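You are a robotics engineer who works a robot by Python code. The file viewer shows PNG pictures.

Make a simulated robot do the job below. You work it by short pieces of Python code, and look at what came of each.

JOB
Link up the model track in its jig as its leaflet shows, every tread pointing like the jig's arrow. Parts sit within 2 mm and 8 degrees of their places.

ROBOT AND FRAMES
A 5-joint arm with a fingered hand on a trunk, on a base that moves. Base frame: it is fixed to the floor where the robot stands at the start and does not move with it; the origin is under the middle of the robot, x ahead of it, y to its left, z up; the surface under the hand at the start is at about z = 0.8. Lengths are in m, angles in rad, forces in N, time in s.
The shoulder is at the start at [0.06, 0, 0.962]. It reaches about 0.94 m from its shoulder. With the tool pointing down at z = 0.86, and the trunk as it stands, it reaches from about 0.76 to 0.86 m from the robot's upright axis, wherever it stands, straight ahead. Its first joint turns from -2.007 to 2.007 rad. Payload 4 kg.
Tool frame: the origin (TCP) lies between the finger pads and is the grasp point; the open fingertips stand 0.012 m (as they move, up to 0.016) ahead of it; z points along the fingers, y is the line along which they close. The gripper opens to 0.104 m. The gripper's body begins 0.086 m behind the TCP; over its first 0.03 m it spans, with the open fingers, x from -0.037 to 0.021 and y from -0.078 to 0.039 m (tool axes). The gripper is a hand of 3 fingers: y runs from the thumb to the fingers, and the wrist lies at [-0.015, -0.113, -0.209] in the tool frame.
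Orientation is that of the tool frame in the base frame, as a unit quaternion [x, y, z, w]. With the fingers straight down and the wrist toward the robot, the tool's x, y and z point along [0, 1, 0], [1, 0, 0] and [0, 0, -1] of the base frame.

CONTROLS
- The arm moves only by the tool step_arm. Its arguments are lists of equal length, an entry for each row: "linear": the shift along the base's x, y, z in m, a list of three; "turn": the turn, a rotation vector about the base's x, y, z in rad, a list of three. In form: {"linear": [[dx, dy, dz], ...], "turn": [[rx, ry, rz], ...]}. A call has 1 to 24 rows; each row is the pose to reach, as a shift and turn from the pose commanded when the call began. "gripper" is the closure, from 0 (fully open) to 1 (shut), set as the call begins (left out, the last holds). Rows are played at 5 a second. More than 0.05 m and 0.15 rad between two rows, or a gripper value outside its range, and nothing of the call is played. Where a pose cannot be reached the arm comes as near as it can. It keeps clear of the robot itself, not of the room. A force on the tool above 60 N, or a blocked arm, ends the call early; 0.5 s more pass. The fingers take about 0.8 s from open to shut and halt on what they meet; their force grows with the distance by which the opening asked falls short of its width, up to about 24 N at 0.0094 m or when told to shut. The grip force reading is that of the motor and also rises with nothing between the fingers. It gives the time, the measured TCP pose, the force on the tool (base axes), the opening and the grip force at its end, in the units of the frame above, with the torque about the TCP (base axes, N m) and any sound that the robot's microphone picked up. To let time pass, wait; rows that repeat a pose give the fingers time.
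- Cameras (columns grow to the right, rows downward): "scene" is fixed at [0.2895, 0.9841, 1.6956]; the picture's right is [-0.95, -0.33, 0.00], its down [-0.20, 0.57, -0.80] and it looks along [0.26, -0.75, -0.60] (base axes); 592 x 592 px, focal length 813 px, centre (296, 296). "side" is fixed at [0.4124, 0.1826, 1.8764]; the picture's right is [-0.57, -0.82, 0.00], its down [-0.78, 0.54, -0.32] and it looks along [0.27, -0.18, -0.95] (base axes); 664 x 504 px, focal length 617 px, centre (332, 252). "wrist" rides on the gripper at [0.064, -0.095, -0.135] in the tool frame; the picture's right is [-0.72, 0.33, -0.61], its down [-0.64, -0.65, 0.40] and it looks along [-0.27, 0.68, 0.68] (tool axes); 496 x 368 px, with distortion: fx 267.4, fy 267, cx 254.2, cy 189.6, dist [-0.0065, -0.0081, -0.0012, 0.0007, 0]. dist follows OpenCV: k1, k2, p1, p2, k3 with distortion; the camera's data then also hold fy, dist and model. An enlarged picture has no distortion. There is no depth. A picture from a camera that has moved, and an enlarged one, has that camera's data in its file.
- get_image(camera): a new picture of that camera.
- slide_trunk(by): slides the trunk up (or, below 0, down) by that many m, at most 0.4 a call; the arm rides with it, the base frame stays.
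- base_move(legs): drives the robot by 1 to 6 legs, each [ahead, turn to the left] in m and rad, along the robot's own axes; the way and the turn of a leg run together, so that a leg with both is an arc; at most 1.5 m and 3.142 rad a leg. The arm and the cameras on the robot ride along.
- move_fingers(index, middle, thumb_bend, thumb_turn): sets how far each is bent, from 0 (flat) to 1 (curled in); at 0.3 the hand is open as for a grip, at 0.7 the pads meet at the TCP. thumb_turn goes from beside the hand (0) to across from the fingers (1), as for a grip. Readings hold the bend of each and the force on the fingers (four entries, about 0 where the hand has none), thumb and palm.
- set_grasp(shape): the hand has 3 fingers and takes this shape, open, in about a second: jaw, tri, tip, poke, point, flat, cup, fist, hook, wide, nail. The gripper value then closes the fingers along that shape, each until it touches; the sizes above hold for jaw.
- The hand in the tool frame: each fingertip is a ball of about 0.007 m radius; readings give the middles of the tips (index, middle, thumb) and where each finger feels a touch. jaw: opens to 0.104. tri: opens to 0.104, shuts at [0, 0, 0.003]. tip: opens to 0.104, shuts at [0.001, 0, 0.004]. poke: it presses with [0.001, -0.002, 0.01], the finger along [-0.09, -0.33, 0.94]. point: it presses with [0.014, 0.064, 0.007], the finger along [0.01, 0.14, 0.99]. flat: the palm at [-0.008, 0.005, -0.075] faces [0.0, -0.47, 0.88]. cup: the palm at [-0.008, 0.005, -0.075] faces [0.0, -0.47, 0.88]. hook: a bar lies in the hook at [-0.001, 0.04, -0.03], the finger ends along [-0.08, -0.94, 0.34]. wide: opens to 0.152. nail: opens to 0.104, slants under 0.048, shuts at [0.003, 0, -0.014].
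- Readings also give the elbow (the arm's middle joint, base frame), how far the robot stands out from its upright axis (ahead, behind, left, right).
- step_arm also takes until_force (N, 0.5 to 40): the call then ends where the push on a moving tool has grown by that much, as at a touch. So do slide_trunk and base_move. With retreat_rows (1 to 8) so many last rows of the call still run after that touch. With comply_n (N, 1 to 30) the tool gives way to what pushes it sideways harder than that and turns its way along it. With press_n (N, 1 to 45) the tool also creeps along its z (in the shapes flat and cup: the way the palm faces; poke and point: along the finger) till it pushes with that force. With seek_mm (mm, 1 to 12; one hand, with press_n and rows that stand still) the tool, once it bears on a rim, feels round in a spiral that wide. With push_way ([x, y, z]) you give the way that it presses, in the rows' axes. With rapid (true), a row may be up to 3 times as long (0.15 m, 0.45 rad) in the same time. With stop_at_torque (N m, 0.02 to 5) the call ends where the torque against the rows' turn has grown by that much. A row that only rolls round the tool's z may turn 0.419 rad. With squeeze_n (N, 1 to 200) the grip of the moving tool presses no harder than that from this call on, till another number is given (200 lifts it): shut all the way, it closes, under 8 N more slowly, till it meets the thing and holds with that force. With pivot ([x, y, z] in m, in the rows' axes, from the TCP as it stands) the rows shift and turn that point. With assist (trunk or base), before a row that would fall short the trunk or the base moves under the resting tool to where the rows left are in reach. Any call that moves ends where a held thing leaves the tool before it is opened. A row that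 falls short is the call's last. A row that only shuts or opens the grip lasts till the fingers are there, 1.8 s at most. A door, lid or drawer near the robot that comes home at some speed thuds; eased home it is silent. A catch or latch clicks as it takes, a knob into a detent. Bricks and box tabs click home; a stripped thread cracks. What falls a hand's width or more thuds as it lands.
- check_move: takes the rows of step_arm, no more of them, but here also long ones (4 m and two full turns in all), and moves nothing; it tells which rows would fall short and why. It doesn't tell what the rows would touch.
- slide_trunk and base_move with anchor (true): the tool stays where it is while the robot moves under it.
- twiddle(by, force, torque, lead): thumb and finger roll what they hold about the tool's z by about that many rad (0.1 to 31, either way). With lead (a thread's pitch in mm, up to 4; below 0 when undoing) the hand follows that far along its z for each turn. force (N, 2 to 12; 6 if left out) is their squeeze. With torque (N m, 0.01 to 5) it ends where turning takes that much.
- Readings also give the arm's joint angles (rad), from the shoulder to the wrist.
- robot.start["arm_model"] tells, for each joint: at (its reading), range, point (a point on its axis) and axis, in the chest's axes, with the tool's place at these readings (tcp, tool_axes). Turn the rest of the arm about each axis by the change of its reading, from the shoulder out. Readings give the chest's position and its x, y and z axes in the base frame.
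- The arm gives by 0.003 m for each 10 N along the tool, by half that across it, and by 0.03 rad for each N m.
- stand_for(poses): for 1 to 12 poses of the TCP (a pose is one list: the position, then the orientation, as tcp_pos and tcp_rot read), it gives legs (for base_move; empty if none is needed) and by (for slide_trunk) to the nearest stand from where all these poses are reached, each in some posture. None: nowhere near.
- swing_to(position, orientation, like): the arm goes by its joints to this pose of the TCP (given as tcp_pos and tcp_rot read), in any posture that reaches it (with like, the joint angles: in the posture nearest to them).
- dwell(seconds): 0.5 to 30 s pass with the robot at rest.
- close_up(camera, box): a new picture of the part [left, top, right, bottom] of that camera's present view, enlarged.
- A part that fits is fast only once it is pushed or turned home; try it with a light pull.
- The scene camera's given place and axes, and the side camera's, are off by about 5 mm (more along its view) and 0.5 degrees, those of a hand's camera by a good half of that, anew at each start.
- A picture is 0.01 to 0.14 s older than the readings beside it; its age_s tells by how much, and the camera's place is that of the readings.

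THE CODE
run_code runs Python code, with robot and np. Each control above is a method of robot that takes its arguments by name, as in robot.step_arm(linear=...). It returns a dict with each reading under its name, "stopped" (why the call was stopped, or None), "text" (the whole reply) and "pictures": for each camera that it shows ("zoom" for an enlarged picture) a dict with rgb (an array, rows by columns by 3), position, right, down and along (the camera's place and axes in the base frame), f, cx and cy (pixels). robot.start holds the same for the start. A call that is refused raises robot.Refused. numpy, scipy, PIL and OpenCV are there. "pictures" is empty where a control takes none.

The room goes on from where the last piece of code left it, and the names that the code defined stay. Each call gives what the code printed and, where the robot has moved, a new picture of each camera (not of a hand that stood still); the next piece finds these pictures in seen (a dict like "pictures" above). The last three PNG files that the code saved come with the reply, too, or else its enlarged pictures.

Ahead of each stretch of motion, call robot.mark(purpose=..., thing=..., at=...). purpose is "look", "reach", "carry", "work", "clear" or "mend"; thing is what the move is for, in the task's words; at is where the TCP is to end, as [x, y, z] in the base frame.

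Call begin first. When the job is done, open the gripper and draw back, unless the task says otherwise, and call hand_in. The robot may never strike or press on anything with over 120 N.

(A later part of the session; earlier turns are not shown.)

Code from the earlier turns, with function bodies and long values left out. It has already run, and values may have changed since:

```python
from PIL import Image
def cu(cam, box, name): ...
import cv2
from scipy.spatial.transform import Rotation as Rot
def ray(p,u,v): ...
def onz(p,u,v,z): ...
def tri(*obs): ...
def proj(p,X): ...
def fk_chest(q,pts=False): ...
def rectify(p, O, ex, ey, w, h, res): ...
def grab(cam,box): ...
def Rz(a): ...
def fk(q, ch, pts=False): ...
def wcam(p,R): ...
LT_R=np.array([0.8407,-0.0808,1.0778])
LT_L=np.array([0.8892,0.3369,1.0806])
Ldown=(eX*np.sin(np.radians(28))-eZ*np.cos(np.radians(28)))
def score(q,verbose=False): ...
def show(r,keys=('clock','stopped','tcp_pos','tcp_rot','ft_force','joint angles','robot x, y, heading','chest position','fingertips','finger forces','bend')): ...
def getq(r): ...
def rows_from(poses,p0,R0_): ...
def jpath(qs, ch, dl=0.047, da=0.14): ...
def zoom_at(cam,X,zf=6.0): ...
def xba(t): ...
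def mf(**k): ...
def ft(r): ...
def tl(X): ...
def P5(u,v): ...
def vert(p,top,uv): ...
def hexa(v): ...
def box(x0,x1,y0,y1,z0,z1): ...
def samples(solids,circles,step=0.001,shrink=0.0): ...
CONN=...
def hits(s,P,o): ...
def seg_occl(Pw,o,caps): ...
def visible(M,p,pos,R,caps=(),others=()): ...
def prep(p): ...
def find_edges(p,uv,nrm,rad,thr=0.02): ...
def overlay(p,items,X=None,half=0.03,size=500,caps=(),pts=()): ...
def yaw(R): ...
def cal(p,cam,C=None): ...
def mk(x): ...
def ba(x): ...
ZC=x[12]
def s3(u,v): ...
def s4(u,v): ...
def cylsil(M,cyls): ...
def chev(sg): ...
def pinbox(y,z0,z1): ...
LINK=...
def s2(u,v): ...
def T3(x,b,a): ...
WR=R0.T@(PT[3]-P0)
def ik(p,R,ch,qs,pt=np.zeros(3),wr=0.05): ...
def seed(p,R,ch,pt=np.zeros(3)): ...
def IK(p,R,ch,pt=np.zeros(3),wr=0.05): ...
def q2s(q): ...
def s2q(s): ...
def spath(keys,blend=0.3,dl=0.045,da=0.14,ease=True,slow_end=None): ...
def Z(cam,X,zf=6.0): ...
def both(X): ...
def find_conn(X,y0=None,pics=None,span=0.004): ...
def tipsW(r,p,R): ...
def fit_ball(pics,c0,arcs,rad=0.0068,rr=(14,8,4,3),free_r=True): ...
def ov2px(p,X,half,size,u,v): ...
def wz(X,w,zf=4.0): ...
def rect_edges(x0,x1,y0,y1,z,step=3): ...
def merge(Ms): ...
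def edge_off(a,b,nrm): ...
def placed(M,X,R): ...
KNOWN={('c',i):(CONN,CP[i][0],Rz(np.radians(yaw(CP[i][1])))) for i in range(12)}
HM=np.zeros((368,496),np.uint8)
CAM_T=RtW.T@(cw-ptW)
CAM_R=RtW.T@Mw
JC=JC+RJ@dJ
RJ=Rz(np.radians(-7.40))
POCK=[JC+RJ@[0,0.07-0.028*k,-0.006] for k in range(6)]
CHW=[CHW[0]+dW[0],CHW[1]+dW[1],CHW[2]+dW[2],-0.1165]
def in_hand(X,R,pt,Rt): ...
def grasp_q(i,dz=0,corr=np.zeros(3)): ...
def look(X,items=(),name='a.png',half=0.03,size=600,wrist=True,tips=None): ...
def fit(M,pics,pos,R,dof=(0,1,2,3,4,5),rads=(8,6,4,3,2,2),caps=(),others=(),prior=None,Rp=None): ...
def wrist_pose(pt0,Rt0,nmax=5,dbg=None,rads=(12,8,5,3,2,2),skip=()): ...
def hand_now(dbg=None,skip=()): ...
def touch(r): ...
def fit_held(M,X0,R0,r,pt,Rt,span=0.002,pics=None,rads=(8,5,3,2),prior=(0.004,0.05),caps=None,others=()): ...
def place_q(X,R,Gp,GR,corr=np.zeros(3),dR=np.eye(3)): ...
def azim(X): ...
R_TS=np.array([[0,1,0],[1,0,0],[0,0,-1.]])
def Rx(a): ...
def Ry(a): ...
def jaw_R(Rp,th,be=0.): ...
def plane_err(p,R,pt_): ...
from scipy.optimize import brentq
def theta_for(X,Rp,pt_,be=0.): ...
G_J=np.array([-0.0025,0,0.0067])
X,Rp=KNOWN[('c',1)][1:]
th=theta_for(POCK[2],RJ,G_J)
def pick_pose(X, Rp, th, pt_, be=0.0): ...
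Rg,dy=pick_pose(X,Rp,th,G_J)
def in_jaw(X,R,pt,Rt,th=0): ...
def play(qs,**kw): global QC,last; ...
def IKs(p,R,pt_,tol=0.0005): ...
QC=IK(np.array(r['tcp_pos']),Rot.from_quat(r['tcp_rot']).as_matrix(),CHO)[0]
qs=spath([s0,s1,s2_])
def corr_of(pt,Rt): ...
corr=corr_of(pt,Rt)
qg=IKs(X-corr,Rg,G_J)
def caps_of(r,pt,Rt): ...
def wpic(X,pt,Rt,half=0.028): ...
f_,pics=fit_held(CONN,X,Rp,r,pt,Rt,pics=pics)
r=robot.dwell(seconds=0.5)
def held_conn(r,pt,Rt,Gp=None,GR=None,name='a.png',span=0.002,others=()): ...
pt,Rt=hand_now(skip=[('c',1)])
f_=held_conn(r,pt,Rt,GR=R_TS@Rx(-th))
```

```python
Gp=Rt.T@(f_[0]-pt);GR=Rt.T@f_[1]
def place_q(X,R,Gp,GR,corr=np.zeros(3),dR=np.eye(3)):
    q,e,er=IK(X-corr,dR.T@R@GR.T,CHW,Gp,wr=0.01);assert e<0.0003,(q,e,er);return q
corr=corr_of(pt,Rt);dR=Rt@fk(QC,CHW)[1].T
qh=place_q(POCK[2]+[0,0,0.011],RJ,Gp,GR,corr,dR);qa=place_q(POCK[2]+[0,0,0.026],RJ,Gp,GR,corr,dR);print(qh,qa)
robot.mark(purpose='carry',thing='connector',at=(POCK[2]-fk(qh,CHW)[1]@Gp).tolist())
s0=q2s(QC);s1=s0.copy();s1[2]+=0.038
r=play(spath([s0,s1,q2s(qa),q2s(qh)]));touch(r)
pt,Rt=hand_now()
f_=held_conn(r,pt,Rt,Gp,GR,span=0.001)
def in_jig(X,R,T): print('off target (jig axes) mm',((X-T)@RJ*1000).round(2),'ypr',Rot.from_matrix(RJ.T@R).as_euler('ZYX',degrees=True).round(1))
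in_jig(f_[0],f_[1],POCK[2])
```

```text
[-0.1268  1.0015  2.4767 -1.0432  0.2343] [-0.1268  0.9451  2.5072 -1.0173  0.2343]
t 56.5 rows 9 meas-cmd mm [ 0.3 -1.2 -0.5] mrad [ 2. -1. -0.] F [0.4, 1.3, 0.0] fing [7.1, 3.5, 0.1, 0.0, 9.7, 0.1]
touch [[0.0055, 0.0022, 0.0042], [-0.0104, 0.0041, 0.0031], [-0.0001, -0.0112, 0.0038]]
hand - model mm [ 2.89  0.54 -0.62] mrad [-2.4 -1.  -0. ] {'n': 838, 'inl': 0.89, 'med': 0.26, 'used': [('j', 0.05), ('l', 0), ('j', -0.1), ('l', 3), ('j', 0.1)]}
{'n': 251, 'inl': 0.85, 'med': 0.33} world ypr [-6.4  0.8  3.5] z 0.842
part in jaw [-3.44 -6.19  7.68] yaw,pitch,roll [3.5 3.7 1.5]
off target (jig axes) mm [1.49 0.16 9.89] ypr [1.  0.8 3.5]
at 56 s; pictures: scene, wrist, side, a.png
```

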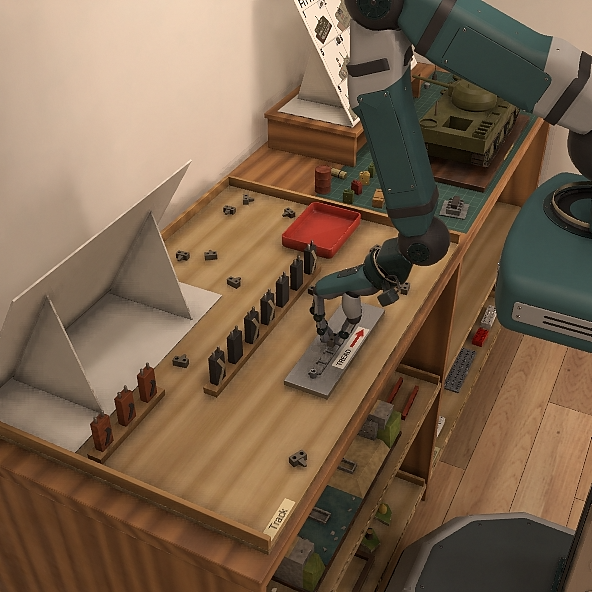

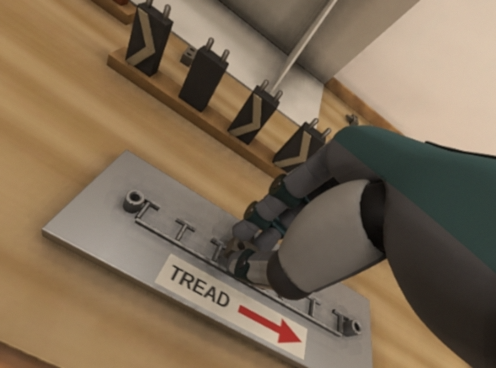

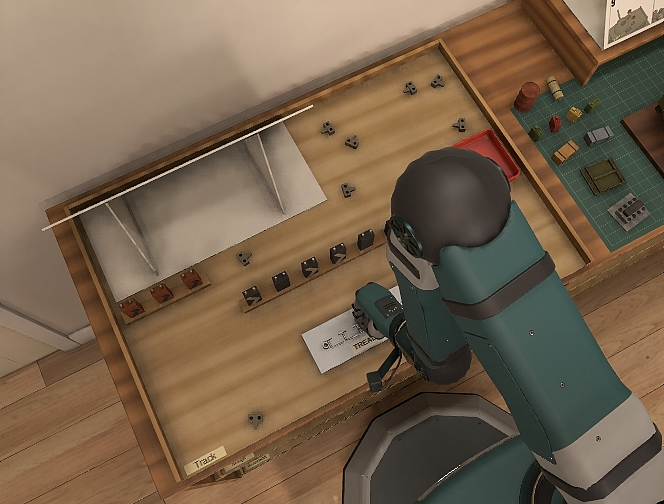

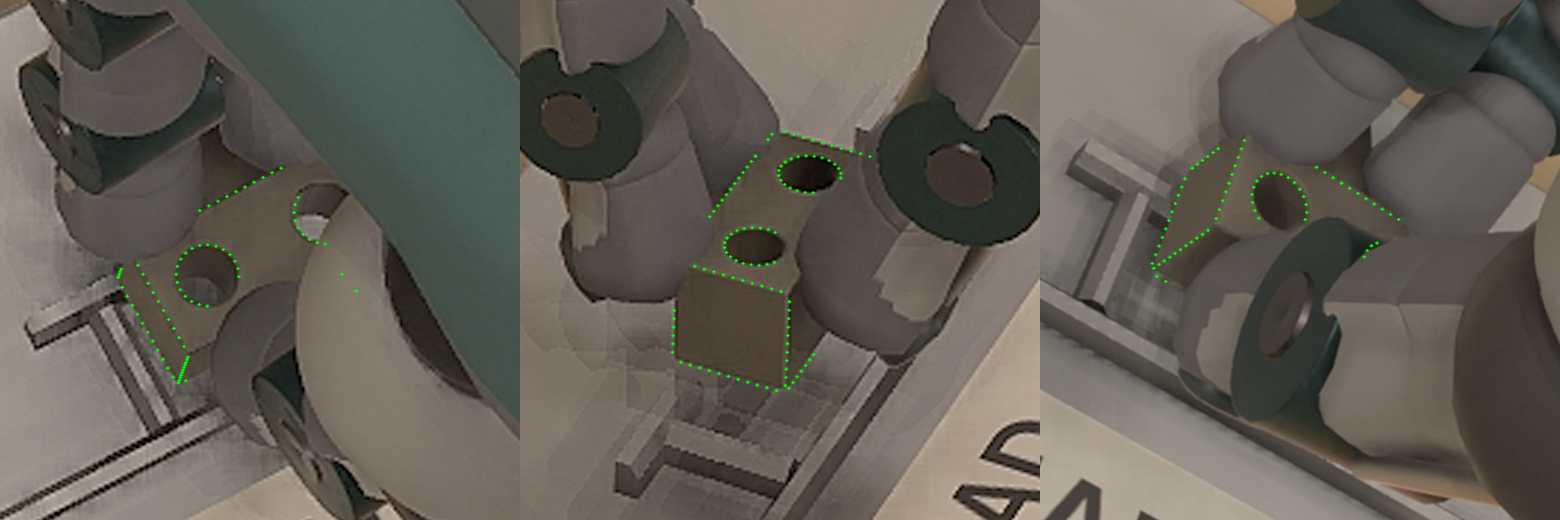

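```python
def aim(T,Rtar,f_,pt,Rt):
    # joint target that brings the measured part to T
    p,R=fk(QC,CHW);Gp_=R.T@(f_[0]-p);GR_=R.T@f_[1]
    return place_q(T,Rtar,Gp_,GR_)
Gp=Rt.T@(f_[0]-pt);GR=Rt.T@f_[1]
q1=aim(POCK[2]+[0,0,0.006],RJ,f_,pt,Rt);q2=aim(POCK[2]+[0,0,0.0022],RJ,f_,pt,Rt)
r=play([q1,(q1+q2)/2,q2]);touch(r)
pt,Rt=hand_now()
f_=held_conn(r,pt,Rt,Gp,GR,span=0.001);in_jig(f_[0],f_[1],POCK[2])
```

```text
t 57.3 rows 3 meas-cmd mm [-0.4  0.1 -0.9] mrad [ 4.  0. -6.] F [-1.1, -1.2, 1.2] fing [7.6, 3.4, 0.1, 0.1, 10.1, 0.1]
touch [[0.0063, 0.0021, 0.0042], [-0.0088, 0.0027, 0.0043], [0.0009, -0.0106, 0.0034]]
hand - model mm [ 3.37  0.91 -0.33] mrad [ 0.7  2.5 -3.6] {'n': 850, 'inl': 0.89, 'med': 0.26, 'used': [('j', 0.05), ('j', -0.1), ('l', 0), ('l', 3), ('j', 0.1)]}
{'n': 247, 'inl': 0.85, 'med': 0.27} world ypr [-7.3  0.7  2.8] z 0.8351
part in jaw [-3.04 -6.32  7.16] yaw,pitch,roll [1.7 3.9 1.4]
off target (jig axes) mm [0.26 0.75 3.06] ypr [0.1 0.7 2.8]
at 57 s; pictures: scene, wrist, side, a.png
```

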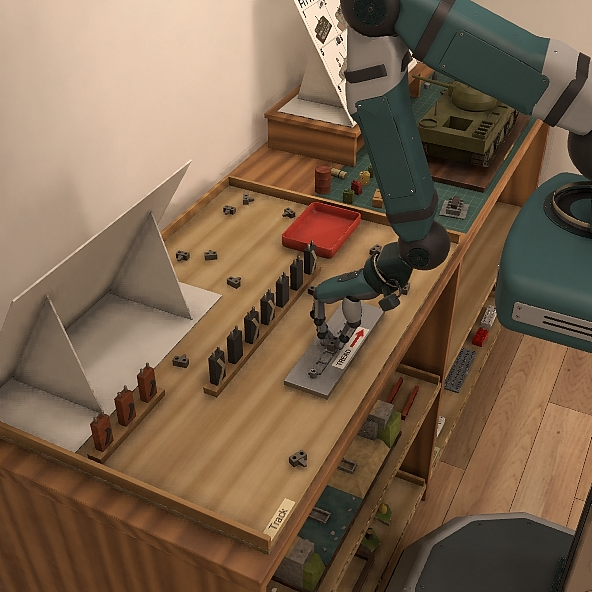

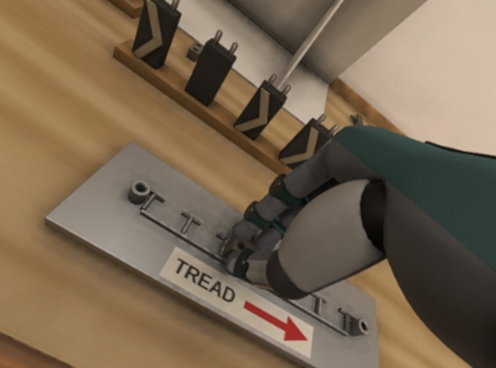

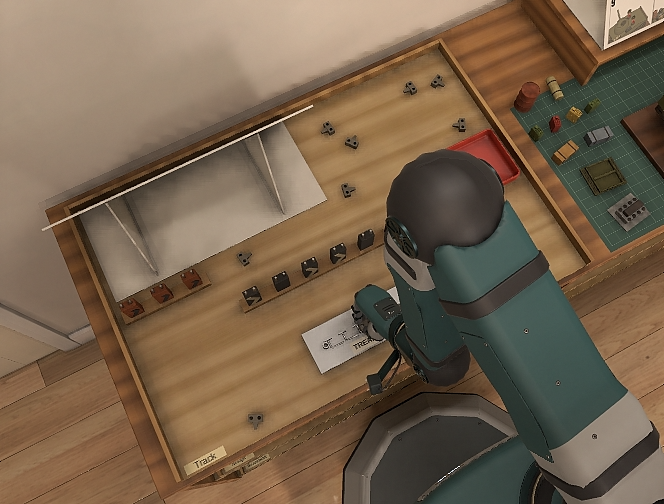

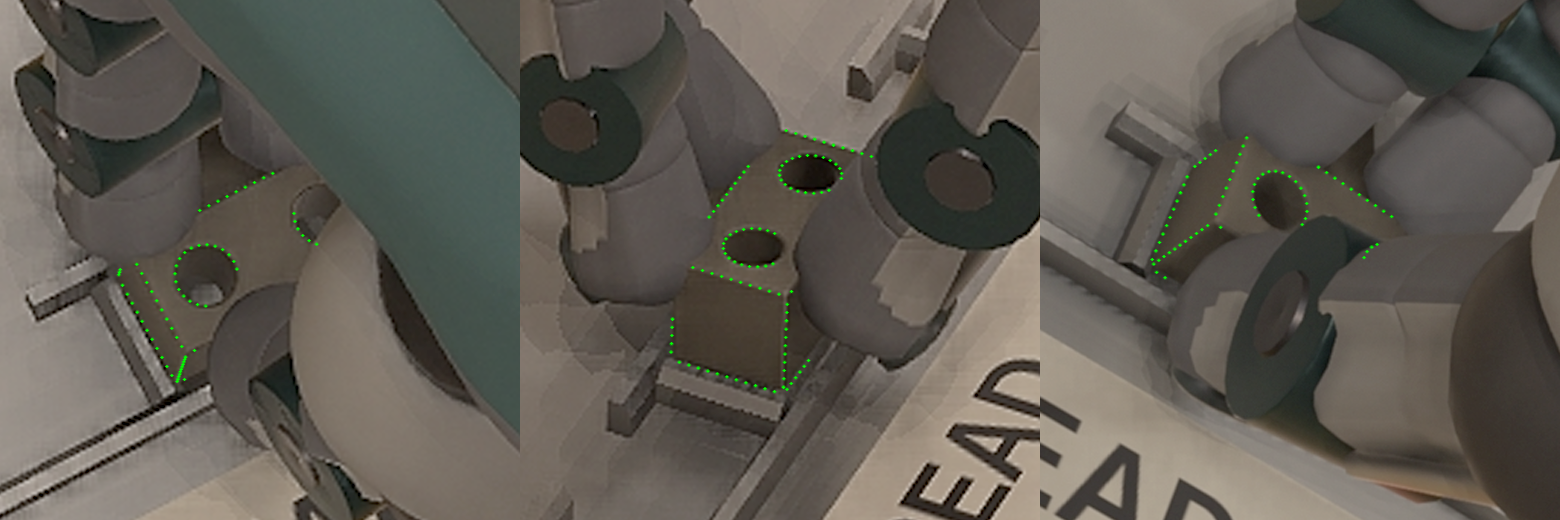

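```python
q2=aim(POCK[2]+[0,0,0.001],RJ,f_,pt,Rt)
r=play([q2]);touch(r)
pt,Rt=hand_now()
f_=held_conn(r,pt,Rt,Gp,GR,span=0.001,name='b.png');in_jig(f_[0],f_[1],POCK[2])
robot.mark(purpose='clear',thing='connector',at=(np.array(r['tcp_pos'])+[0,0,0.03]).tolist())
r=play([QC.copy()],gripper=0.70);ft(r);touch(r)
pt,Rt=hand_now()
f_=held_conn(r,pt,Rt,Rt.T@(POCK[2]-pt),Rt.T@RJ,span=0.001);in_jig(f_[0],f_[1],POCK[2])
```

```text
t 57.9 rows 1 meas-cmd mm [ 1.1  1.  -0.9] mrad [ 0.  2. -1.] F [-1.1, 0.2, 1.8] fing [7.6, 3.3, 0.0, 0.1, 10.3, 0.0]
touch [[0.0065, 0.0021, 0.0037], [-0.0085, 0.0026, 0.0042], [0.0007, -0.0112, 0.0031]]
hand - model mm [ 3.86  1.03 -1.14] mrad [-2.2  2.6  0.1] {'n': 972, 'inl': 0.87, 'med': 0.26, 'used': [('j', 0.05), ('j', -0.1), ('l', 0), ('j', 0.1), ('l', 2)]}
{'n': 240, 'inl': 0.84, 'med': 0.31} world ypr [-7.4  0.7  0.2] z 0.8321
part in jaw [-2.88 -6.64  7.29] yaw,pitch,roll [ 0.1  4.3 -0.1]
off target (jig axes) mm [0.19 0.24 0.05] ypr [-0.   0.7  0.2]
t 59.0 rows 1 meas-cmd mm [ 1.2  0.9 -0.8] mrad [ 0.  2. -1.] F [0.5, 0.3, 0.9] fing [0.0, 0.0, 0.1, 0.1, 0.0, 0.1]
bend [0.58, 0.58, 0.58, 1.0] forces [0.0, 0.0, 0.1, 0.1, 0.0, 0.1] None 59.0
[[  6.4  22.9   4.5   6.4  15.6  17.4]
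 [-10.9  23.1   3.8 -10.9  16.2  16.9]
 [  0.3 -24.1   2.5   0.3 -20.8 -12.5]]
hand - model mm [ 3.9   0.93 -1.08] mrad [-1.9  2.   0. ] {'n': 966, 'inl': 0.87, 'med': 0.26, 'used': [('j', 0.05), ('j', -0.1), ('l', 0), ('j', 0.1), ('l', 2)]}
{'n': 498, 'inl': 0.84, 'med': 0.32} world ypr [-7.7 -0.3  0.1] z 0.832
part in jaw [-2.86 -7.09  7.42] yaw,pitch,roll [-0.1  3.4 -0.3]
off target (jig axes) mm [-0.19  0.18 -0.05] ypr [-0.3 -0.3  0.1]
at 59 s; pictures: scene, wrist, side, b.png, a.png
```

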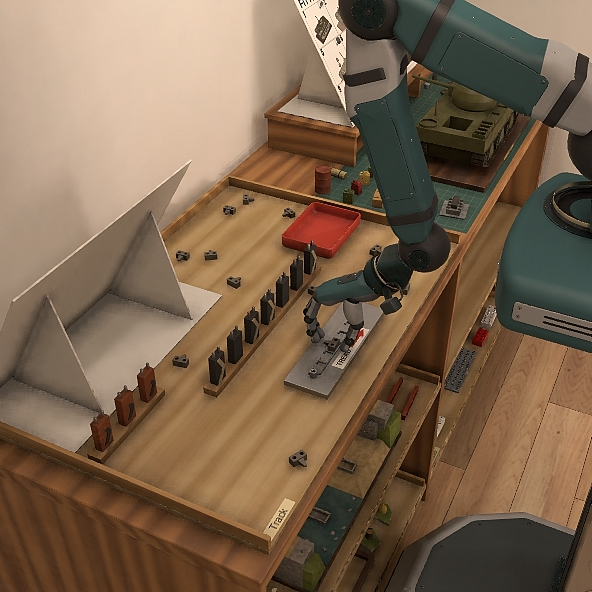

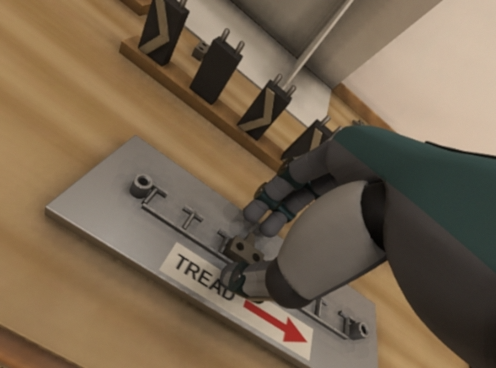

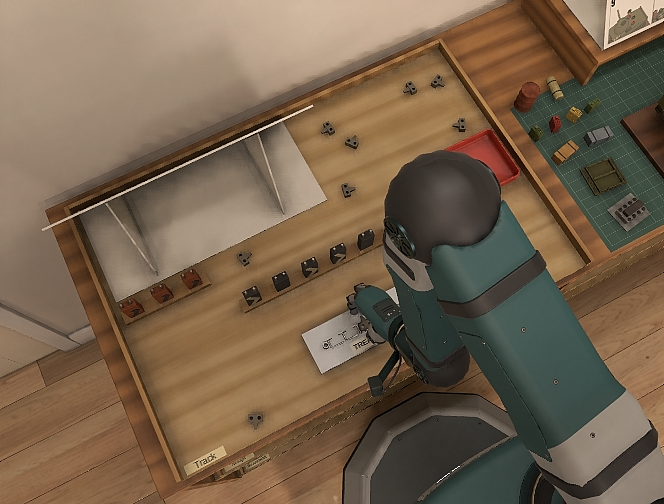

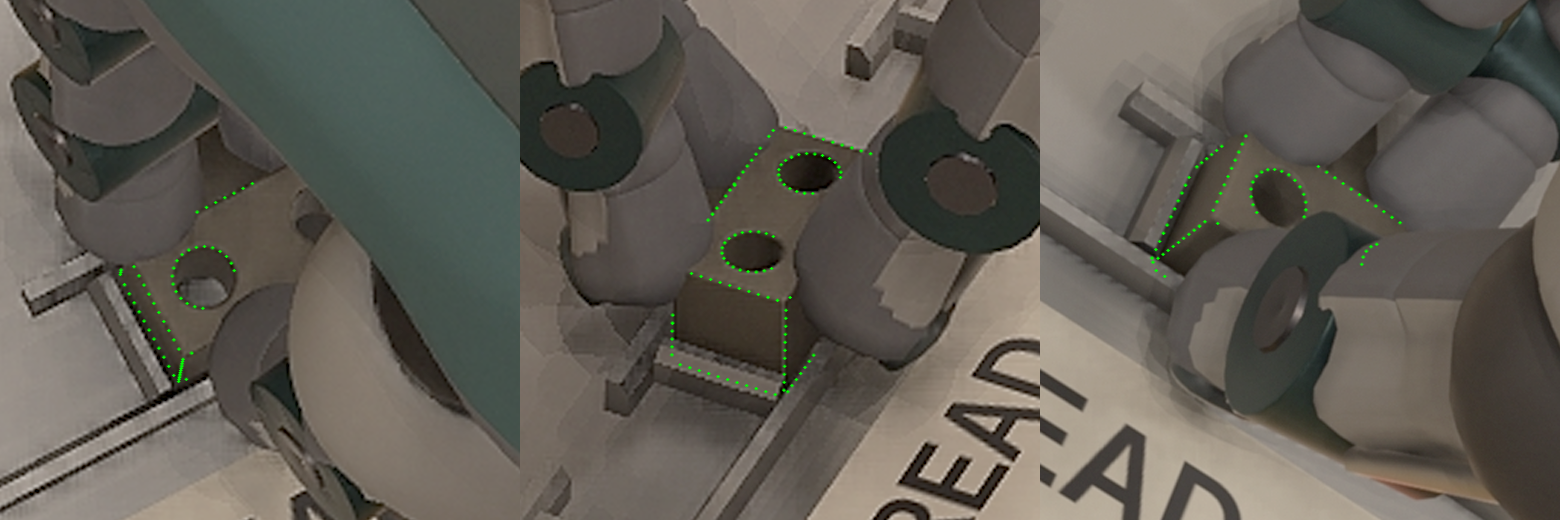

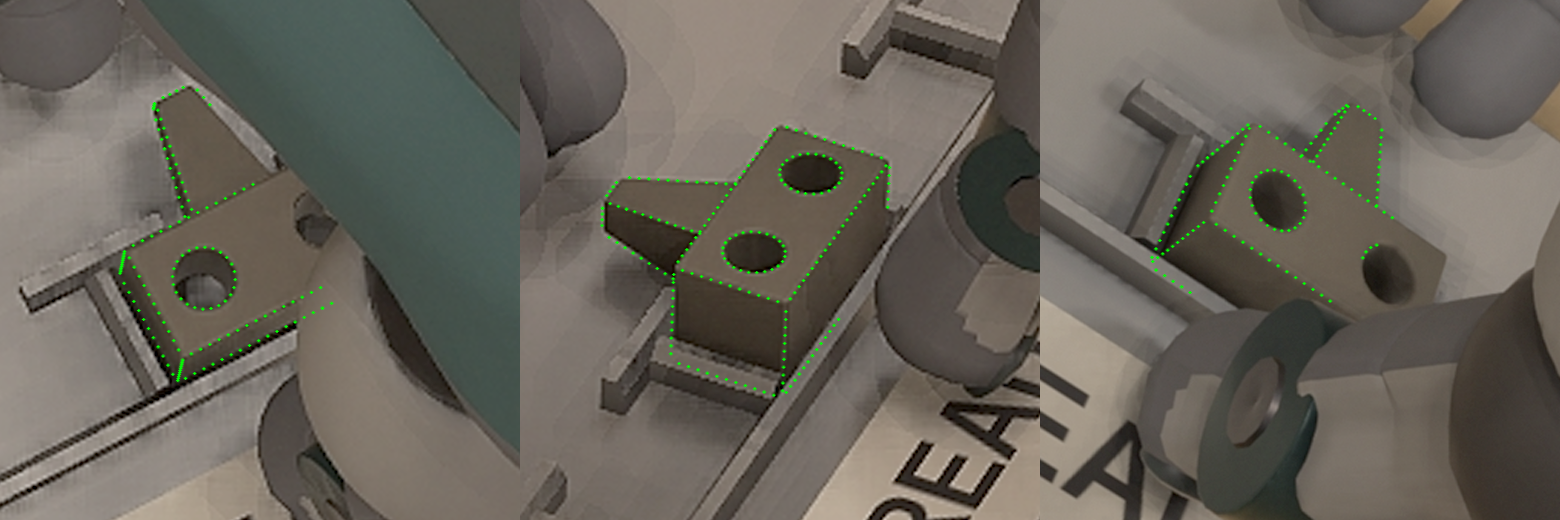

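```python
KNOWN[('p',2)]=(CONN,f_[0],Rz(np.radians(yaw(f_[1]))));del KNOWN[('c',1)]
pa=cal(grab('side',[412,118,532,218]),'side');pb=cal(grab('scene',[272,175,372,275]),'scene')
Image.fromarray(pa['rgb']).save('a.png');Image.fromarray(pb['rgb']).save('b.png')
BODY=np.array([(-6,-12),(6,-12),(6,12),(-6,12)],float)/1000;HORN=np.array([(6,-4.25),(18,-2),(18,2),(6,4.25)],float)/1000
COF=np.array([0.0015,0]);RB=0.007;RHO=0.011
def r2(a): return np.array([[np.cos(a),-np.sin(a)],[np.sin(a),np.cos(a)]])
def closest(poly,p):
    best=None
    for a,b in zip(poly,np.roll(poly,-1,0)):
        t=np.clip((p-a)@(b-a)/((b-a)@(b-a)),0,1);c=a+t*(b-a);d=np.linalg.norm(p-c)
        if best is None or d<best[0]:best=(d,c)
    return best
def cr(a,b): return a[0]*b[1]-a[1]*b[0]
def plan_push(xy,phi,dphi,how='front',rho=None,lead=np.radians(15),gmax=np.radians(22)):
    # ball path that turns the connector by dphi with a sticking contact
    rho=rho or RHO;s=np.sign(dphi);xy=np.array(xy[:2],float)
    if how=='front': c=np.array([-0.006,-s*0.012]);n=r2(s*lead)@np.array([1.,0])
    else: c=np.array([0.018,-s*0.002]);n=r2(s*(np.pi/2+np.radians(10.6)+lead))@np.array([1.,0])
    p=xy+r2(phi)@(c-n*RB);path=[p.copy()];st=[(xy.copy(),phi)];ph0=phi
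    while abs(phi-ph0)<abs(dphi) and len(path)<2000:
        pl=r2(-phi)@(p-xy);d,c=closest(BODY if how=='front' else HORN,pl);n=(c-pl)/d;cc=c-COF
        want=s*np.array([-cc[1],cc[0]]);g=np.clip(np.arctan2(cr(n,want),n@want),-gmax,gmax);f=r2(g)@n
        k=0.0001;v=f*k;w=cr(cc,f)/rho**2*k;vp=v+w*np.array([-cc[1],cc[0]])
        p=p+r2(phi)@vp;cof=xy+r2(phi)@(COF+v);phi+=w;xy=cof-r2(phi)@COF
        path.append(p.copy());st.append((xy.copy(),phi))
    return np.array(path),st
def sim_push(xy,phi,path,rho,mu):
    xy=np.array(xy[:2],float);L=np.r_[0,np.cumsum(np.linalg.norm(np.diff(path,axis=0),axis=1))]
    for t in np.arange(0,L[-1],0.0001):
        p=np.array([np.interp(t,L,path[:,0]),np.interp(t,L,path[:,1])]);pl=r2(-phi)@(p-xy)
        d,c=min(closest(BODY,pl),closest(HORN,pl),key=lambda t:t[0])
        if d>=RB: continue
        n=(c-pl)/d;cc=c-COF;J=np.array([-cc[1],cc[0]]);Mm=np.eye(2)+np.outer(J,J)/rho**2
        vp=r2(-phi)@(np.array([np.interp(t+1e-4,L,path[:,0]),np.interp(t+1e-4,L,path[:,1])])-p)
        f=np.linalg.solve(Mm,vp);g=np.clip(np.arctan2(cr(n,f),n@f),-np.arctan(mu),np.arctan(mu));f=r2(g)@n
        den=n@Mm@f
        if den<1e-3: f=n;den=n@Mm@f
        f=f*(RB-d)/den;cof=xy+r2(phi)@(COF+f);phi+=J@f/rho**2;xy=cof-r2(phi)@COF
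    return xy,phi
for how in ('front','horn'):
    for dd in (30,55):
        path,st=plan_push([0,0],0,np.radians(dd),how);L=np.linalg.norm(np.diff(path,axis=0),axis=1).sum()
        print(how,dd,'len',round(L*1000,1),'end',(st[-1][0]*1000).round(1),[[round(np.degrees(sim_push([0,0],0,path,rho,mu)[1])) for mu in (0.3,0.6,1.2)] for rho in (0.008,0.011,0.0134)])
```

```text
front 30 len 11.9 end [ 5. -1.] [[36, 37, 37], [29, 30, 30], [24, 25, 25]]
front 55 len 21.7 end [10.   0.2] [[65, 69, 71], [53, 55, 55], [44, 45, 45]]
horn 30 len 12.6 end [-0.5  3.2] [[35, 36, 36], [30, 30, 30], [26, 26, 26]]
horn 55 len 22.4 end [-2.1  6. ] [[63, 66, 67], [54, 55, 55], [47, 47, 47]]
at 59 s; pictures: a.png, b.png
```

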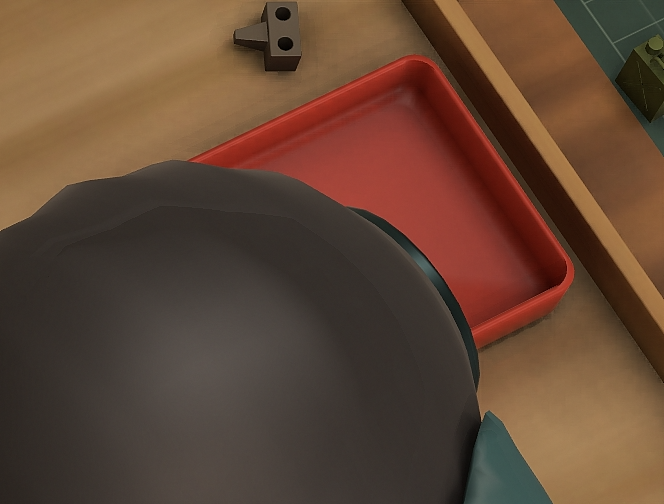

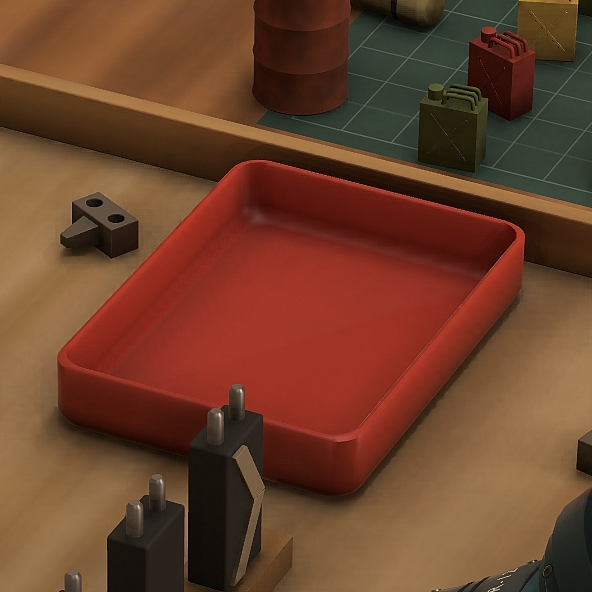

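```python
ZT=ZC-0.006
b0=onz(pb,62,412,ZT);print('tray height',vert(pb,b0,(59,358))-ZT)
zt_=ZT+0.023
for k in [(57,355),(247,157),(527,230),(350,442)]: print(onz(pb,*k,zt_))
print(onz(pa,415,53,zt_),onz(pa,190,162,zt_),onz(pa,578,275,zt_))
print('rim',tri((pa,540,140),(pb,330,135)))
```

```text
tray height 0.021320812751179363
[ 0.7541 -0.2674  0.8371]
[ 0.7348 -0.4092  0.8371]
[ 0.629  -0.3943  0.8371]
[ 0.6477 -0.2501  0.8371]
[ 0.7357 -0.4041  0.8371] [ 0.7481 -0.3061  0.8371] [ 0.6299 -0.3941  0.8371]
rim (array([ 0.6902, -0.408 ,  0.8525]), [0.013675448268743435, 0.013675448268743453])
at 59 s; pictures: none, as the robot has not moved
```

```python
def obox(c,R,h): return (np.array(c,float),R,np.array(h,float))
Lu=-Ldown;Ly=(LT_L-LT_R)/np.linalg.norm(LT_L-LT_R);Lx=np.cross(Ly,Lu);Lx/=np.linalg.norm(Lx)
STATIC={'tray':obox([0.6915,-0.3303,ZT+0.011],RJ,[0.056,0.076,0.011]),
 'board':obox((LT_L+LT_R)/2+Ldown*0.15+[-0.002,0.001,0],np.c_[Lx,Ly,np.cross(Lx,Ly)],[0.004,0.213,0.152]),
 'rack':obox([0.690,-0.0224,ZT+0.006],RJ,[0.012,0.19,0.006]),
 'rimR':obox([0.70,-0.433,ZT+0.01],RJ,[0.28,0.005,0.01]),'rimB':obox([0.995,-0.04,ZT+0.01],RJ,[0.005,0.42,0.01]),
 'jig':obox(JC-[0,0,0.018],RJ,[0.038,0.12,0.006]),
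 'red':obox([0.81,0.265,ZT+0.038],RJ,[0.012,0.08,0.038])}
for j,(y0,x0) in enumerate([(0.008,0.817),(0.257,0.849)]):
    for k in range(4): STATIC['sup%d%d'%(j,k)]=obox(np.array([x0,y0,ZT])+RJ@[0.015*k+0.07,0,0.026*(k+1)],RJ,[0.07,0.003,0.026*(k+1)])
def hand_balls(w):
    y=w/2+0.0075;B=[]
    for x in (0.006,-0.011):
        pts=[(x,y,0.004),(x,y+0.005,-0.013),(x,max(0.038,y+0.008),-0.04),(x,0.02,-0.08)]
        for a,b,rad in zip(pts[:-1],pts[1:],(0.0075,0.0085,0.01)): B+=[(np.array(a)+(np.array(b)-a)*t,rad) for t in (0,0.33,0.66)]
    pts=[(0,-y,0.003),(0,-y-0.009,-0.014),(0,min(-0.038,-y-0.016),-0.04),(0,-0.035,-0.095)]
    for a,b,rad in zip(pts[:-1],pts[1:],(0.0078,0.009,0.0125)): B+=[(np.array(a)+(np.array(b)-a)*t,rad) for t in (0,0.33,0.66)]
    B+=[(np.array([-0.005,0.0,-0.09]),0.028),(np.array([-0.008,-0.035,-0.11]),0.03),(np.array([-0.015,-0.065,-0.145]),0.038),(WR,0.052),(CAM_T+[0.004,-0.008,-0.008],0.022)]
    return np.array([b[0] for b in B]),np.array([b[1] for b in B])
def clearance(qs,w=0.03,skip=(),extra=None,n=4):
    Bp,Br=hand_balls(w)
    if extra: Bp=np.vstack([Bp,[e[0] for e in extra]]);Br=np.r_[Br,[e[1] for e in extra]]
    O=dict(STATIC)
    for k,(M,X,R) in KNOWN.items():
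        O[k]=obox(X,R,[0.0085,0.013,0.037]) if M is LINK else obox(X+R@[0.006,0,0],R,[0.012,0.012,0.006])
    qq=[QC]+list(qs);qq=[a+(b-a)*t for a,b in zip(qq[:-1],qq[1:]) for t in (0.5,1)];out={}
    for i,q in enumerate(qq):
        p,R=fk(q,CHW);C=Bp@R.T+p
        for k,(c,Rb,h) in O.items():
            if k in skip: continue
            d=(np.linalg.norm(np.maximum(np.abs((C-c)@Rb)-h,0),axis=1)-Br).min()
            if d<out.get(k,(9,))[0]: out[k]=(d,i//2+1)
        d=(C[:,2]-Br-ZT).min()
        if d<out.get('table',(9,))[0]: out['table']=(d,i//2+1)
    res=sorted(out.items(),key=lambda t:t[1][0])[:n];print('clearance',[(k,round(float(v[0])*1000,1),v[1]) for k,v in res],'of',len(qs));return res
def push_R(X,pt_,be,roll=0.):
    # tool leaning outward by be, no sideways tilt
    y0=np.radians(azim(X));dy=brentq(lambda d:plane_err(X,jaw_R(Rz(y0+d),roll,be),pt_),-0.9,0.9);return jaw_R(Rz(y0+dy),roll,be)
WP=0.040;TH=np.array([0,-(WP/2+0.0075),0.003]);BE=np.radians(-16);HB=0.0095
def thumb_q(xy,h,corr=np.zeros(3),be=None):
    X=np.array([xy[0],xy[1],ZT+h])-corr;return IKs(X,push_R(X,TH,BE if be is None else be),TH)
TH_P=[theta_for(POCK[k],RJ,np.array([-0.0025,-0.005,0.007])) for k in range(6)]
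def want_yaw(X,th):
    X=np.array([X[0],X[1],ZC]);R,dy=pick_pose(X,Rz(np.radians(azim(X))),th,np.array([-0.0025,-0.003,0.007]));return np.radians(azim(X)+dy)
def wrap(a): return (a+np.pi)%(2*np.pi)-np.pi
X,Rp=KNOWN[('c',6)][1:];phi=np.radians(yaw(Rp));dphi=wrap(want_yaw(X,TH_P[0])-phi);print('turn',np.degrees(dphi))
path,st=plan_push(X,phi,dphi,'front');d0=path[5]-path[0];start=path[0]-d0/np.linalg.norm(d0)*0.003
qh=thumb_q(start,HB+0.016);R_=fk(qh,CHW)[1];print(qh,'tool z',R_[:,2],'finger height',(R_@(np.array([0,WP/2+0.0075,0.004])-TH))[2])
s0=q2s(QC);s1=s0.copy();s1[2]+=0.05;s3_=q2s(qh);s2_=q2s(thumb_q(start,0.105));sm=s1+(s2_-s1)*0.12;sm[2]=s2_[2]+0.028;s2_[1]-=0.02
qs=spath([s0,s1,sm,s2_,s3_]);clearance(qs,WP,n=6);print([fk(q,CHW)[0].round(3) for q in qs])
```

```text
turn 28.957682124066007
[ 0.1442  1.216   1.5052 -0.5047 -0.0001] tool z [ 0.2663 -0.071  -0.9613] finger height 0.014198792937260158
clearance [(('p', 2), 7.8, 1), (('c', 6), 8.8, 14), ('jig', 11.2, 1), ('table', 17.7, 14), (('c', 7), 23.0, 14), (('l', 4), 27.3, 6)] of 14
[array([0.566, 0.008, 0.858]), array([0.569, 0.007, 0.892]), array([ 0.598, -0.002,  0.924]), array([ 0.638, -0.018,  0.932]), array([ 0.677, -0.038,  0.931]), array([ 0.716, -0.06 ,  0.93 ]), array([ 0.753, -0.085,  0.93 ]), array([ 0.788, -0.112,  0.93 ]), array([ 0.821, -0.141,  0.93 ]), array([ 0.852, -0.17 ,  0.921]), array([ 0.863, -0.175,  0.89 ]), array([ 0.868, -0.176,  0.87 ]), array([ 0.871, -0.177,  0.858]), array([ 0.872, -0.178,  0.85 ])]
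at 59 s; pictures: none, as the robot has not moved
```

```python
robot.mark(purpose='reach',thing='connector',at=fk(thumb_q(start,HB),CHW)[0].tolist())
r=play(qs,gripper=1-WP/0.104);ft(r)
HM[:]=0;cv2.fillPoly(HM,[np.array([(236,205),(262,170),(335,120),(496,140),(496,368),(460,368),(385,270),(300,315),(255,315),(212,295),(218,262),(262,250)])],1)
pt,Rt=hand_now('b.png')
def refit(i,r,pt,Rt,X=None,R=None,span=0.003,dy=(0,),name='a.png'):
    X=KNOWN[('c',i)][1] if X is None else X;R=KNOWN[('c',i)][2] if R is None else R
    X=np.array([X[0],X[1],ZC]);pics=both(X)+[wpic(X,pt,Rt)];caps=caps_of(r,pt,Rt);best=None
    for d in dy:
        for o in [(0,0),(span,0),(-span,0),(0,span),(0,-span)]:
            f_=fit(CONN,pics,X+[o[0],o[1],0],Rz(np.radians(yaw(R)+d)),(0,1,5),(10,6,3,2),caps=caps)
            if best is None or f_[2]['inl']*f_[2]['n']>best[2]['inl']*best[2]['n']:best=f_
    print('conn',i,best[0],'yaw',round(yaw(best[1]),1),best[2],'off guess',((best[0]-X)*1000).round(1),round(yaw(best[1]@R.T),1))
    KNOWN[('c',i)]=(CONN,best[0],best[1])
    if name: Image.fromarray(np.hstack([overlay(p,[(CONN,best[0],best[1])],half=0.035,size=520,caps=caps,pts=[(t,0.007) for t in tipsW(r,pt,Rt)]) for p in pics])).save(name)
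    return best[0],np.radians(yaw(best[1]))
X,phi=refit(6,r,pt,Rt)
```

```text
t 62.3 rows 14 meas-cmd mm [0.2 0.1 0.2] mrad [-1.  2.  1.] F [0.4, 0.0, 0.1] fing [0.1, 0.1, 0.0, 0.0, 0.0, 0.0]
bend [0.55, 0.55, 0.56, 1.0] forces [0.1, 0.1, 0.0, 0.0, 0.0, 0.0] None 62.3
[[  7.   27.7   4.4   7.   19.5  20.2]
 [-10.4  27.    3.7 -10.4  19.3  19.2]
 [  0.2 -27.4   3.2   0.2 -23.8 -13.9]]
hand - model mm [ 1.21 -1.06  1.  ] mrad [-1.5  1.4  3.1] {'n': 825, 'inl': 0.95, 'med': 0.23, 'used': [('c', 7), ('c', 9), ('c', 8)]}
conn 6 [ 0.8661 -0.1787  0.8201] yaw -60.3 {'n': 326, 'inl': 0.83, 'med': 0.45} off guess [-0.2 -0.1  0. ] 0.8
at 62 s; pictures: scene, wrist, side, b.png, a.png
```

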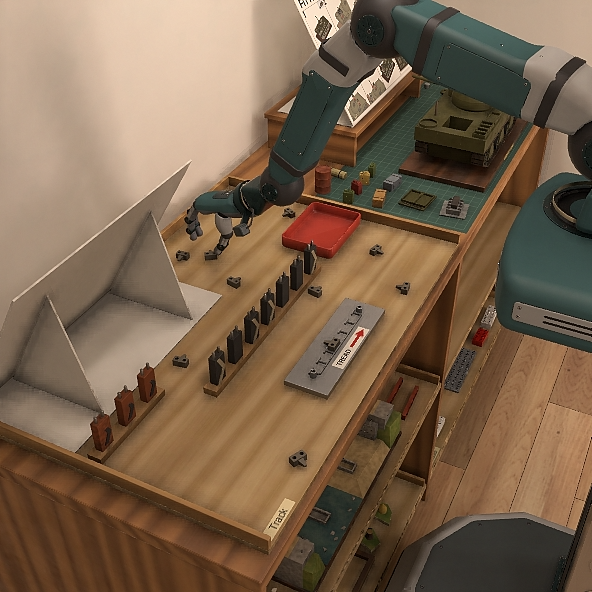

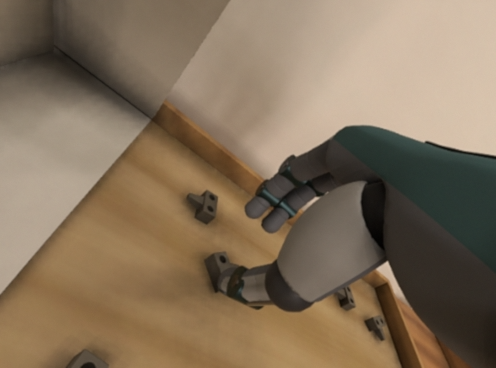

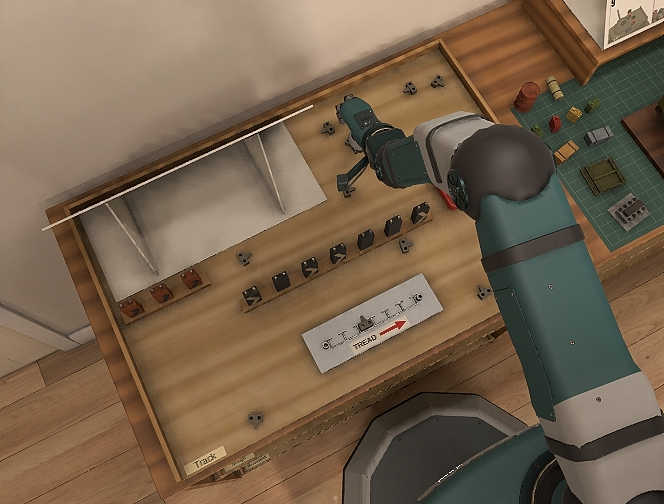

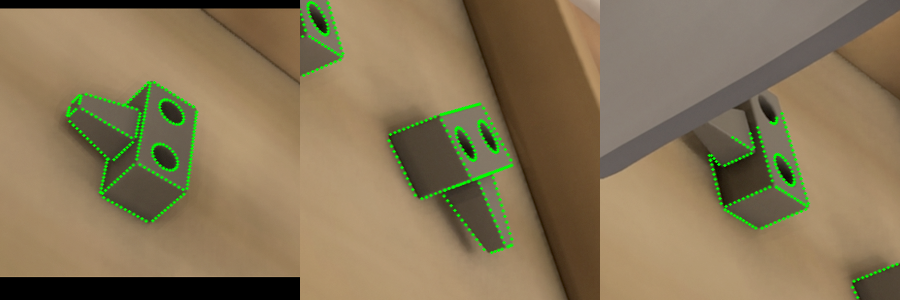

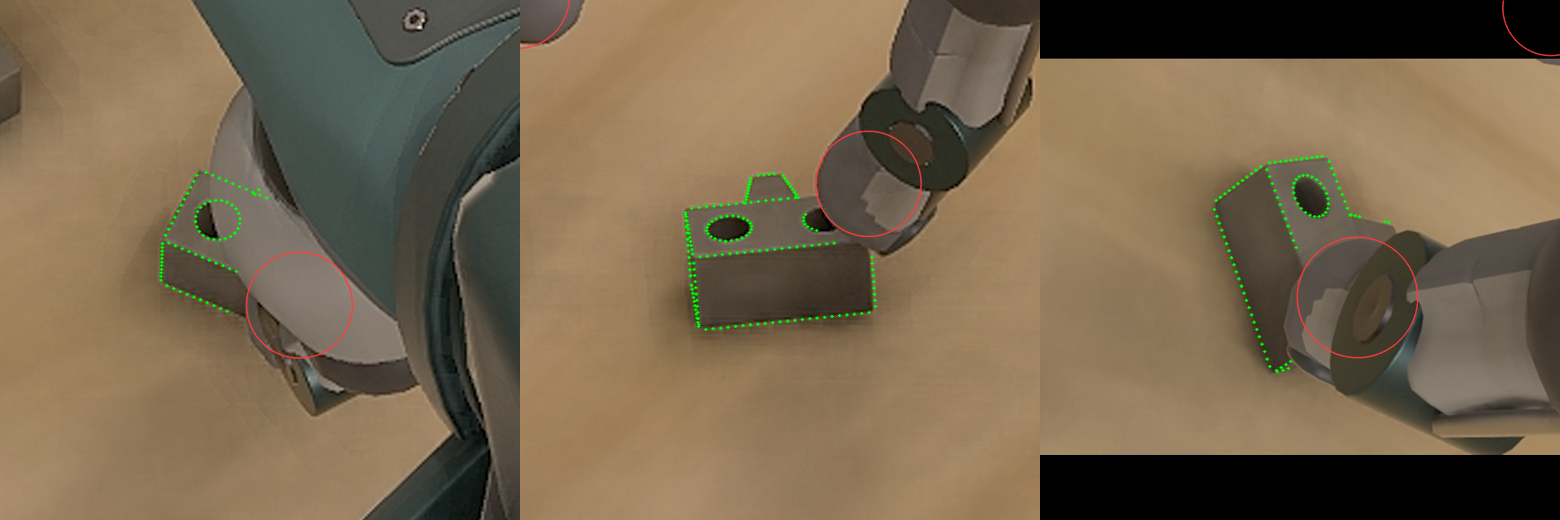

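```python
HB=0.0103
def resample(path,step):
    L=np.r_[0,np.cumsum(np.linalg.norm(np.diff(path,axis=0),axis=1))];n=max(1,int(np.ceil(L[-1]/step)))
    return np.array([[np.interp(t,L,path[:,j]) for j in range(path.shape[1])] for t in np.linspace(0,L[-1],n+1)[1:]])
def thumb_corr(pt,Rt):
    p,R=fk(QC,CHW);return (pt+Rt@TH)-(p+R@TH)
PUSHLOG=[]
def stroke(i,dphi,how,pt,Rt,lead=15,pre=None,run=True,be=None,h=None,gap=0.003,**kw):
    X,Rp=KNOWN[('c',i)][1:];phi=np.radians(yaw(Rp));h=h or HB
    path,st=plan_push(X,phi,dphi,how,lead=np.radians(lead),**kw);d0=path[5]-path[0];start=path[0]-d0/np.linalg.norm(d0)*gap
    now=pt+Rt@TH;corr=thumb_corr(pt,Rt);hn=now[2]-ZT
    if hn>h+0.006: app=[(*start,h+0.008),(*start,h)]
    else: app=[(*p_,h) for p_ in (pre(now[:2],start) if pre else [start])]
    P3=np.array(app+[(*p_,h) for p_ in resample(np.vstack([start,path]),0.005)])
    qs=[thumb_q(p_[:2],p_[2],corr,be) for p_ in P3];clearance(qs,WP,skip=[('c',i)])
    if not run: return
    robot.mark(purpose='work',thing='connector',at=fk(qs[-1],CHW)[0].tolist())
    r=play(qs);pt,Rt=hand_now(skip=[('c',i)])
    X2,ph2=refit(i,r,pt,Rt,np.r_[st[-1][0],ZC],Rz(st[-1][1]),dy=(-12,0,12));end=(pt+Rt@TH)
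    print('thumb off plan',((end-P3[-1]-[0,0,ZT])*1000).round(1),'turned',round(np.degrees(wrap(ph2-phi)),1),'of',round(np.degrees(dphi),1))
    PUSHLOG.append((X[:2],phi,np.vstack([start,path])+(end[:2]-path[-1]),X2[:2],ph2));return r,pt,Rt
dphi=wrap(want_yaw(X,TH_P[0])-phi)
r,pt,Rt=stroke(6,dphi,'front',pt,Rt,lead=0)
X,Rp=KNOWN[('c',6)][1:];print('left to turn',np.degrees(wrap(want_yaw(X,TH_P[0])-np.radians(yaw(Rp)))))
```

```text
clearance [('table', 1.5, 5), (('c', 7), 8.2, 2), (('c', 4), 38.5, 2), ('rimB', 58.9, 5)] of 5
t 63.5 rows 5 meas-cmd mm [ 1.3 -0.6 -0.7] mrad [-1.  4.  2.] F [0.1, -0.1, -0.1] fing [0.0, 0.0, 0.0, 0.0, 0.1, 0.1]
hand - model mm [ 1.82 -1.32  0.36] mrad [-2.2  1.6  4.6] {'n': 534, 'inl': 0.92, 'med': 0.27, 'used': [('c', 7), ('c', 9)]}
conn 6 [ 0.8695 -0.1852  0.8201] yaw -42.6 {'n': 417, 'inl': 0.78, 'med': 0.38} off guess [ 2.1 -1.4  0. ] -10.8
thumb off plan [ 0.6 -0.3 -0.6] turned 17.7 of 28.1
left to turn 9.992005617121452
at 64 s; pictures: scene, wrist, side, a.png
```

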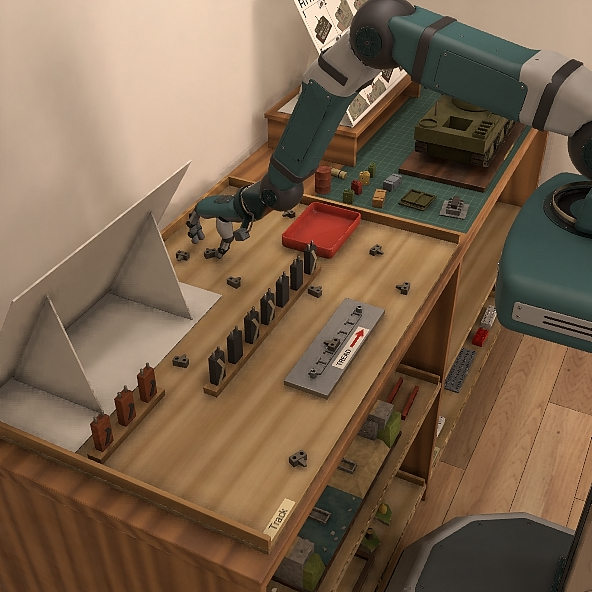

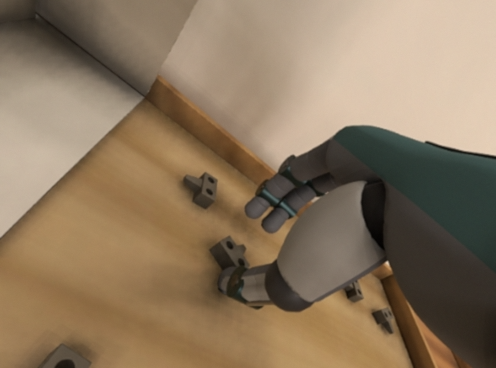

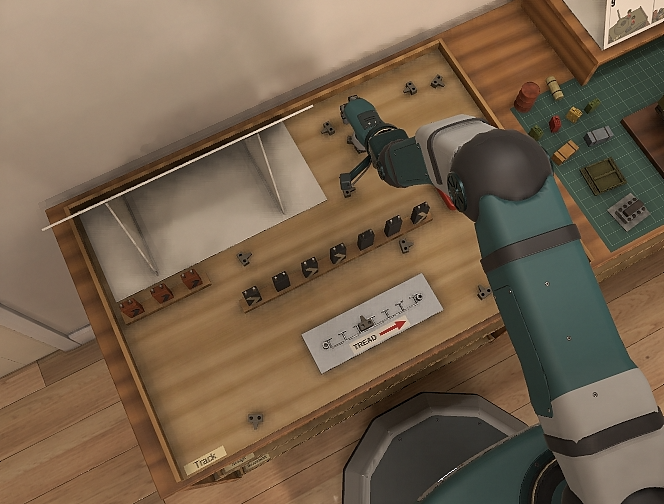

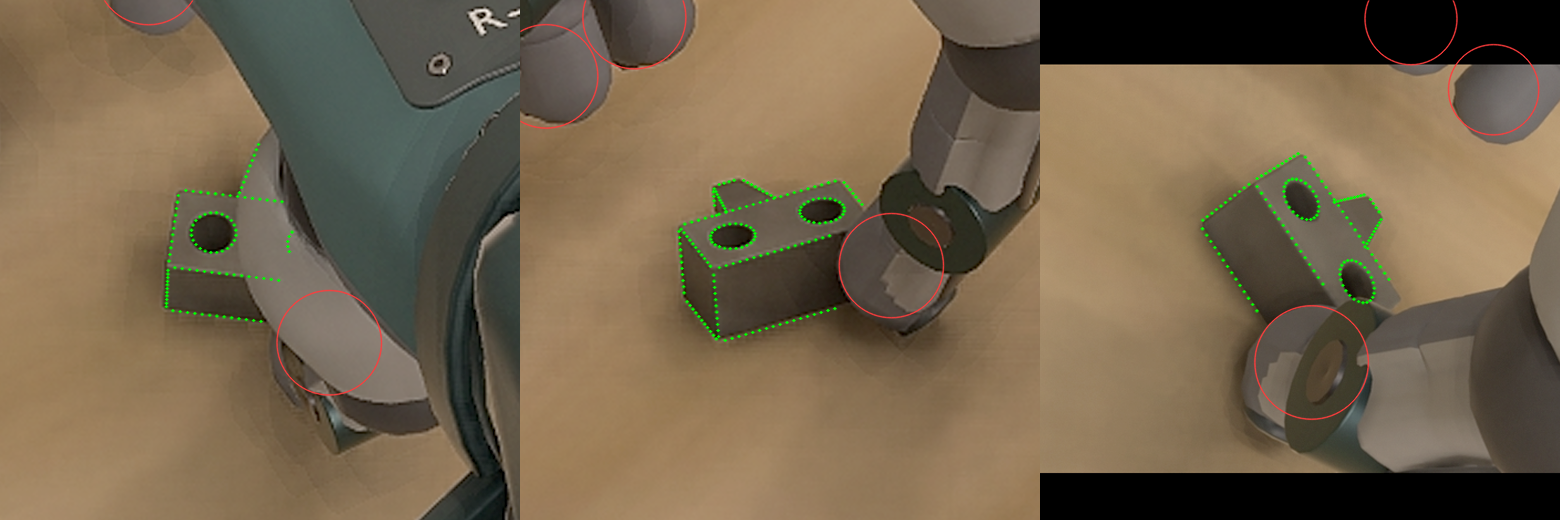

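```python
def push_report():
    global COF
    keep=COF.copy()
    for cx in (0.0015,0.006):
        COF=np.array([cx,0])
        for rho in (0.0134,0.015,0.017):
            for mu in (0.3,1.0):
                o=[]
                for xy,ph,path,xy2,ph2 in PUSHLOG:
                    a,b=sim_push(xy,ph,path,rho,mu);o.append((*(r2(-ph2)@(a-xy2)*1000).round(1),round(np.degrees(wrap(b-ph2)),1)))
                print(cx,rho,mu,np.array(o).tolist())
    COF=keep
push_report()
print('thumb in connector frame',(Rp.T@(pt+Rt@TH-X)*1000).round(1))
```

```text
0.0015 0.0134 0.3 [[-1.2, -0.5, 6.3]]
0.0015 0.0134 1.0 [[-1.2, -1.1, 7.0]]
0.0015 0.015 0.3 [[-0.7, -0.8, 3.5]]
0.0015 0.015 1.0 [[-0.7, -1.4, 4.0]]
0.0015 0.017 0.3 [[-0.2, -1.2, 0.6]]
0.0015 0.017 1.0 [[-0.2, -1.7, 0.9]]
0.006 0.0134 0.3 [[-0.9, -1.3, 5.2]]
0.006 0.0134 1.0 [[-0.9, -1.3, 5.2]]
0.006 0.015 0.3 [[-0.6, -1.5, 2.8]]
0.006 0.015 1.0 [[-0.6, -1.5, 2.8]]
0.006 0.017 0.3 [[-0.1, -1.7, 0.3]]
0.006 0.017 1.0 [[-0.1, -1.7, 0.3]]
thumb in connector frame [-13.  -11.    3.7]
at 64 s; pictures: none, as the robot has not moved
```

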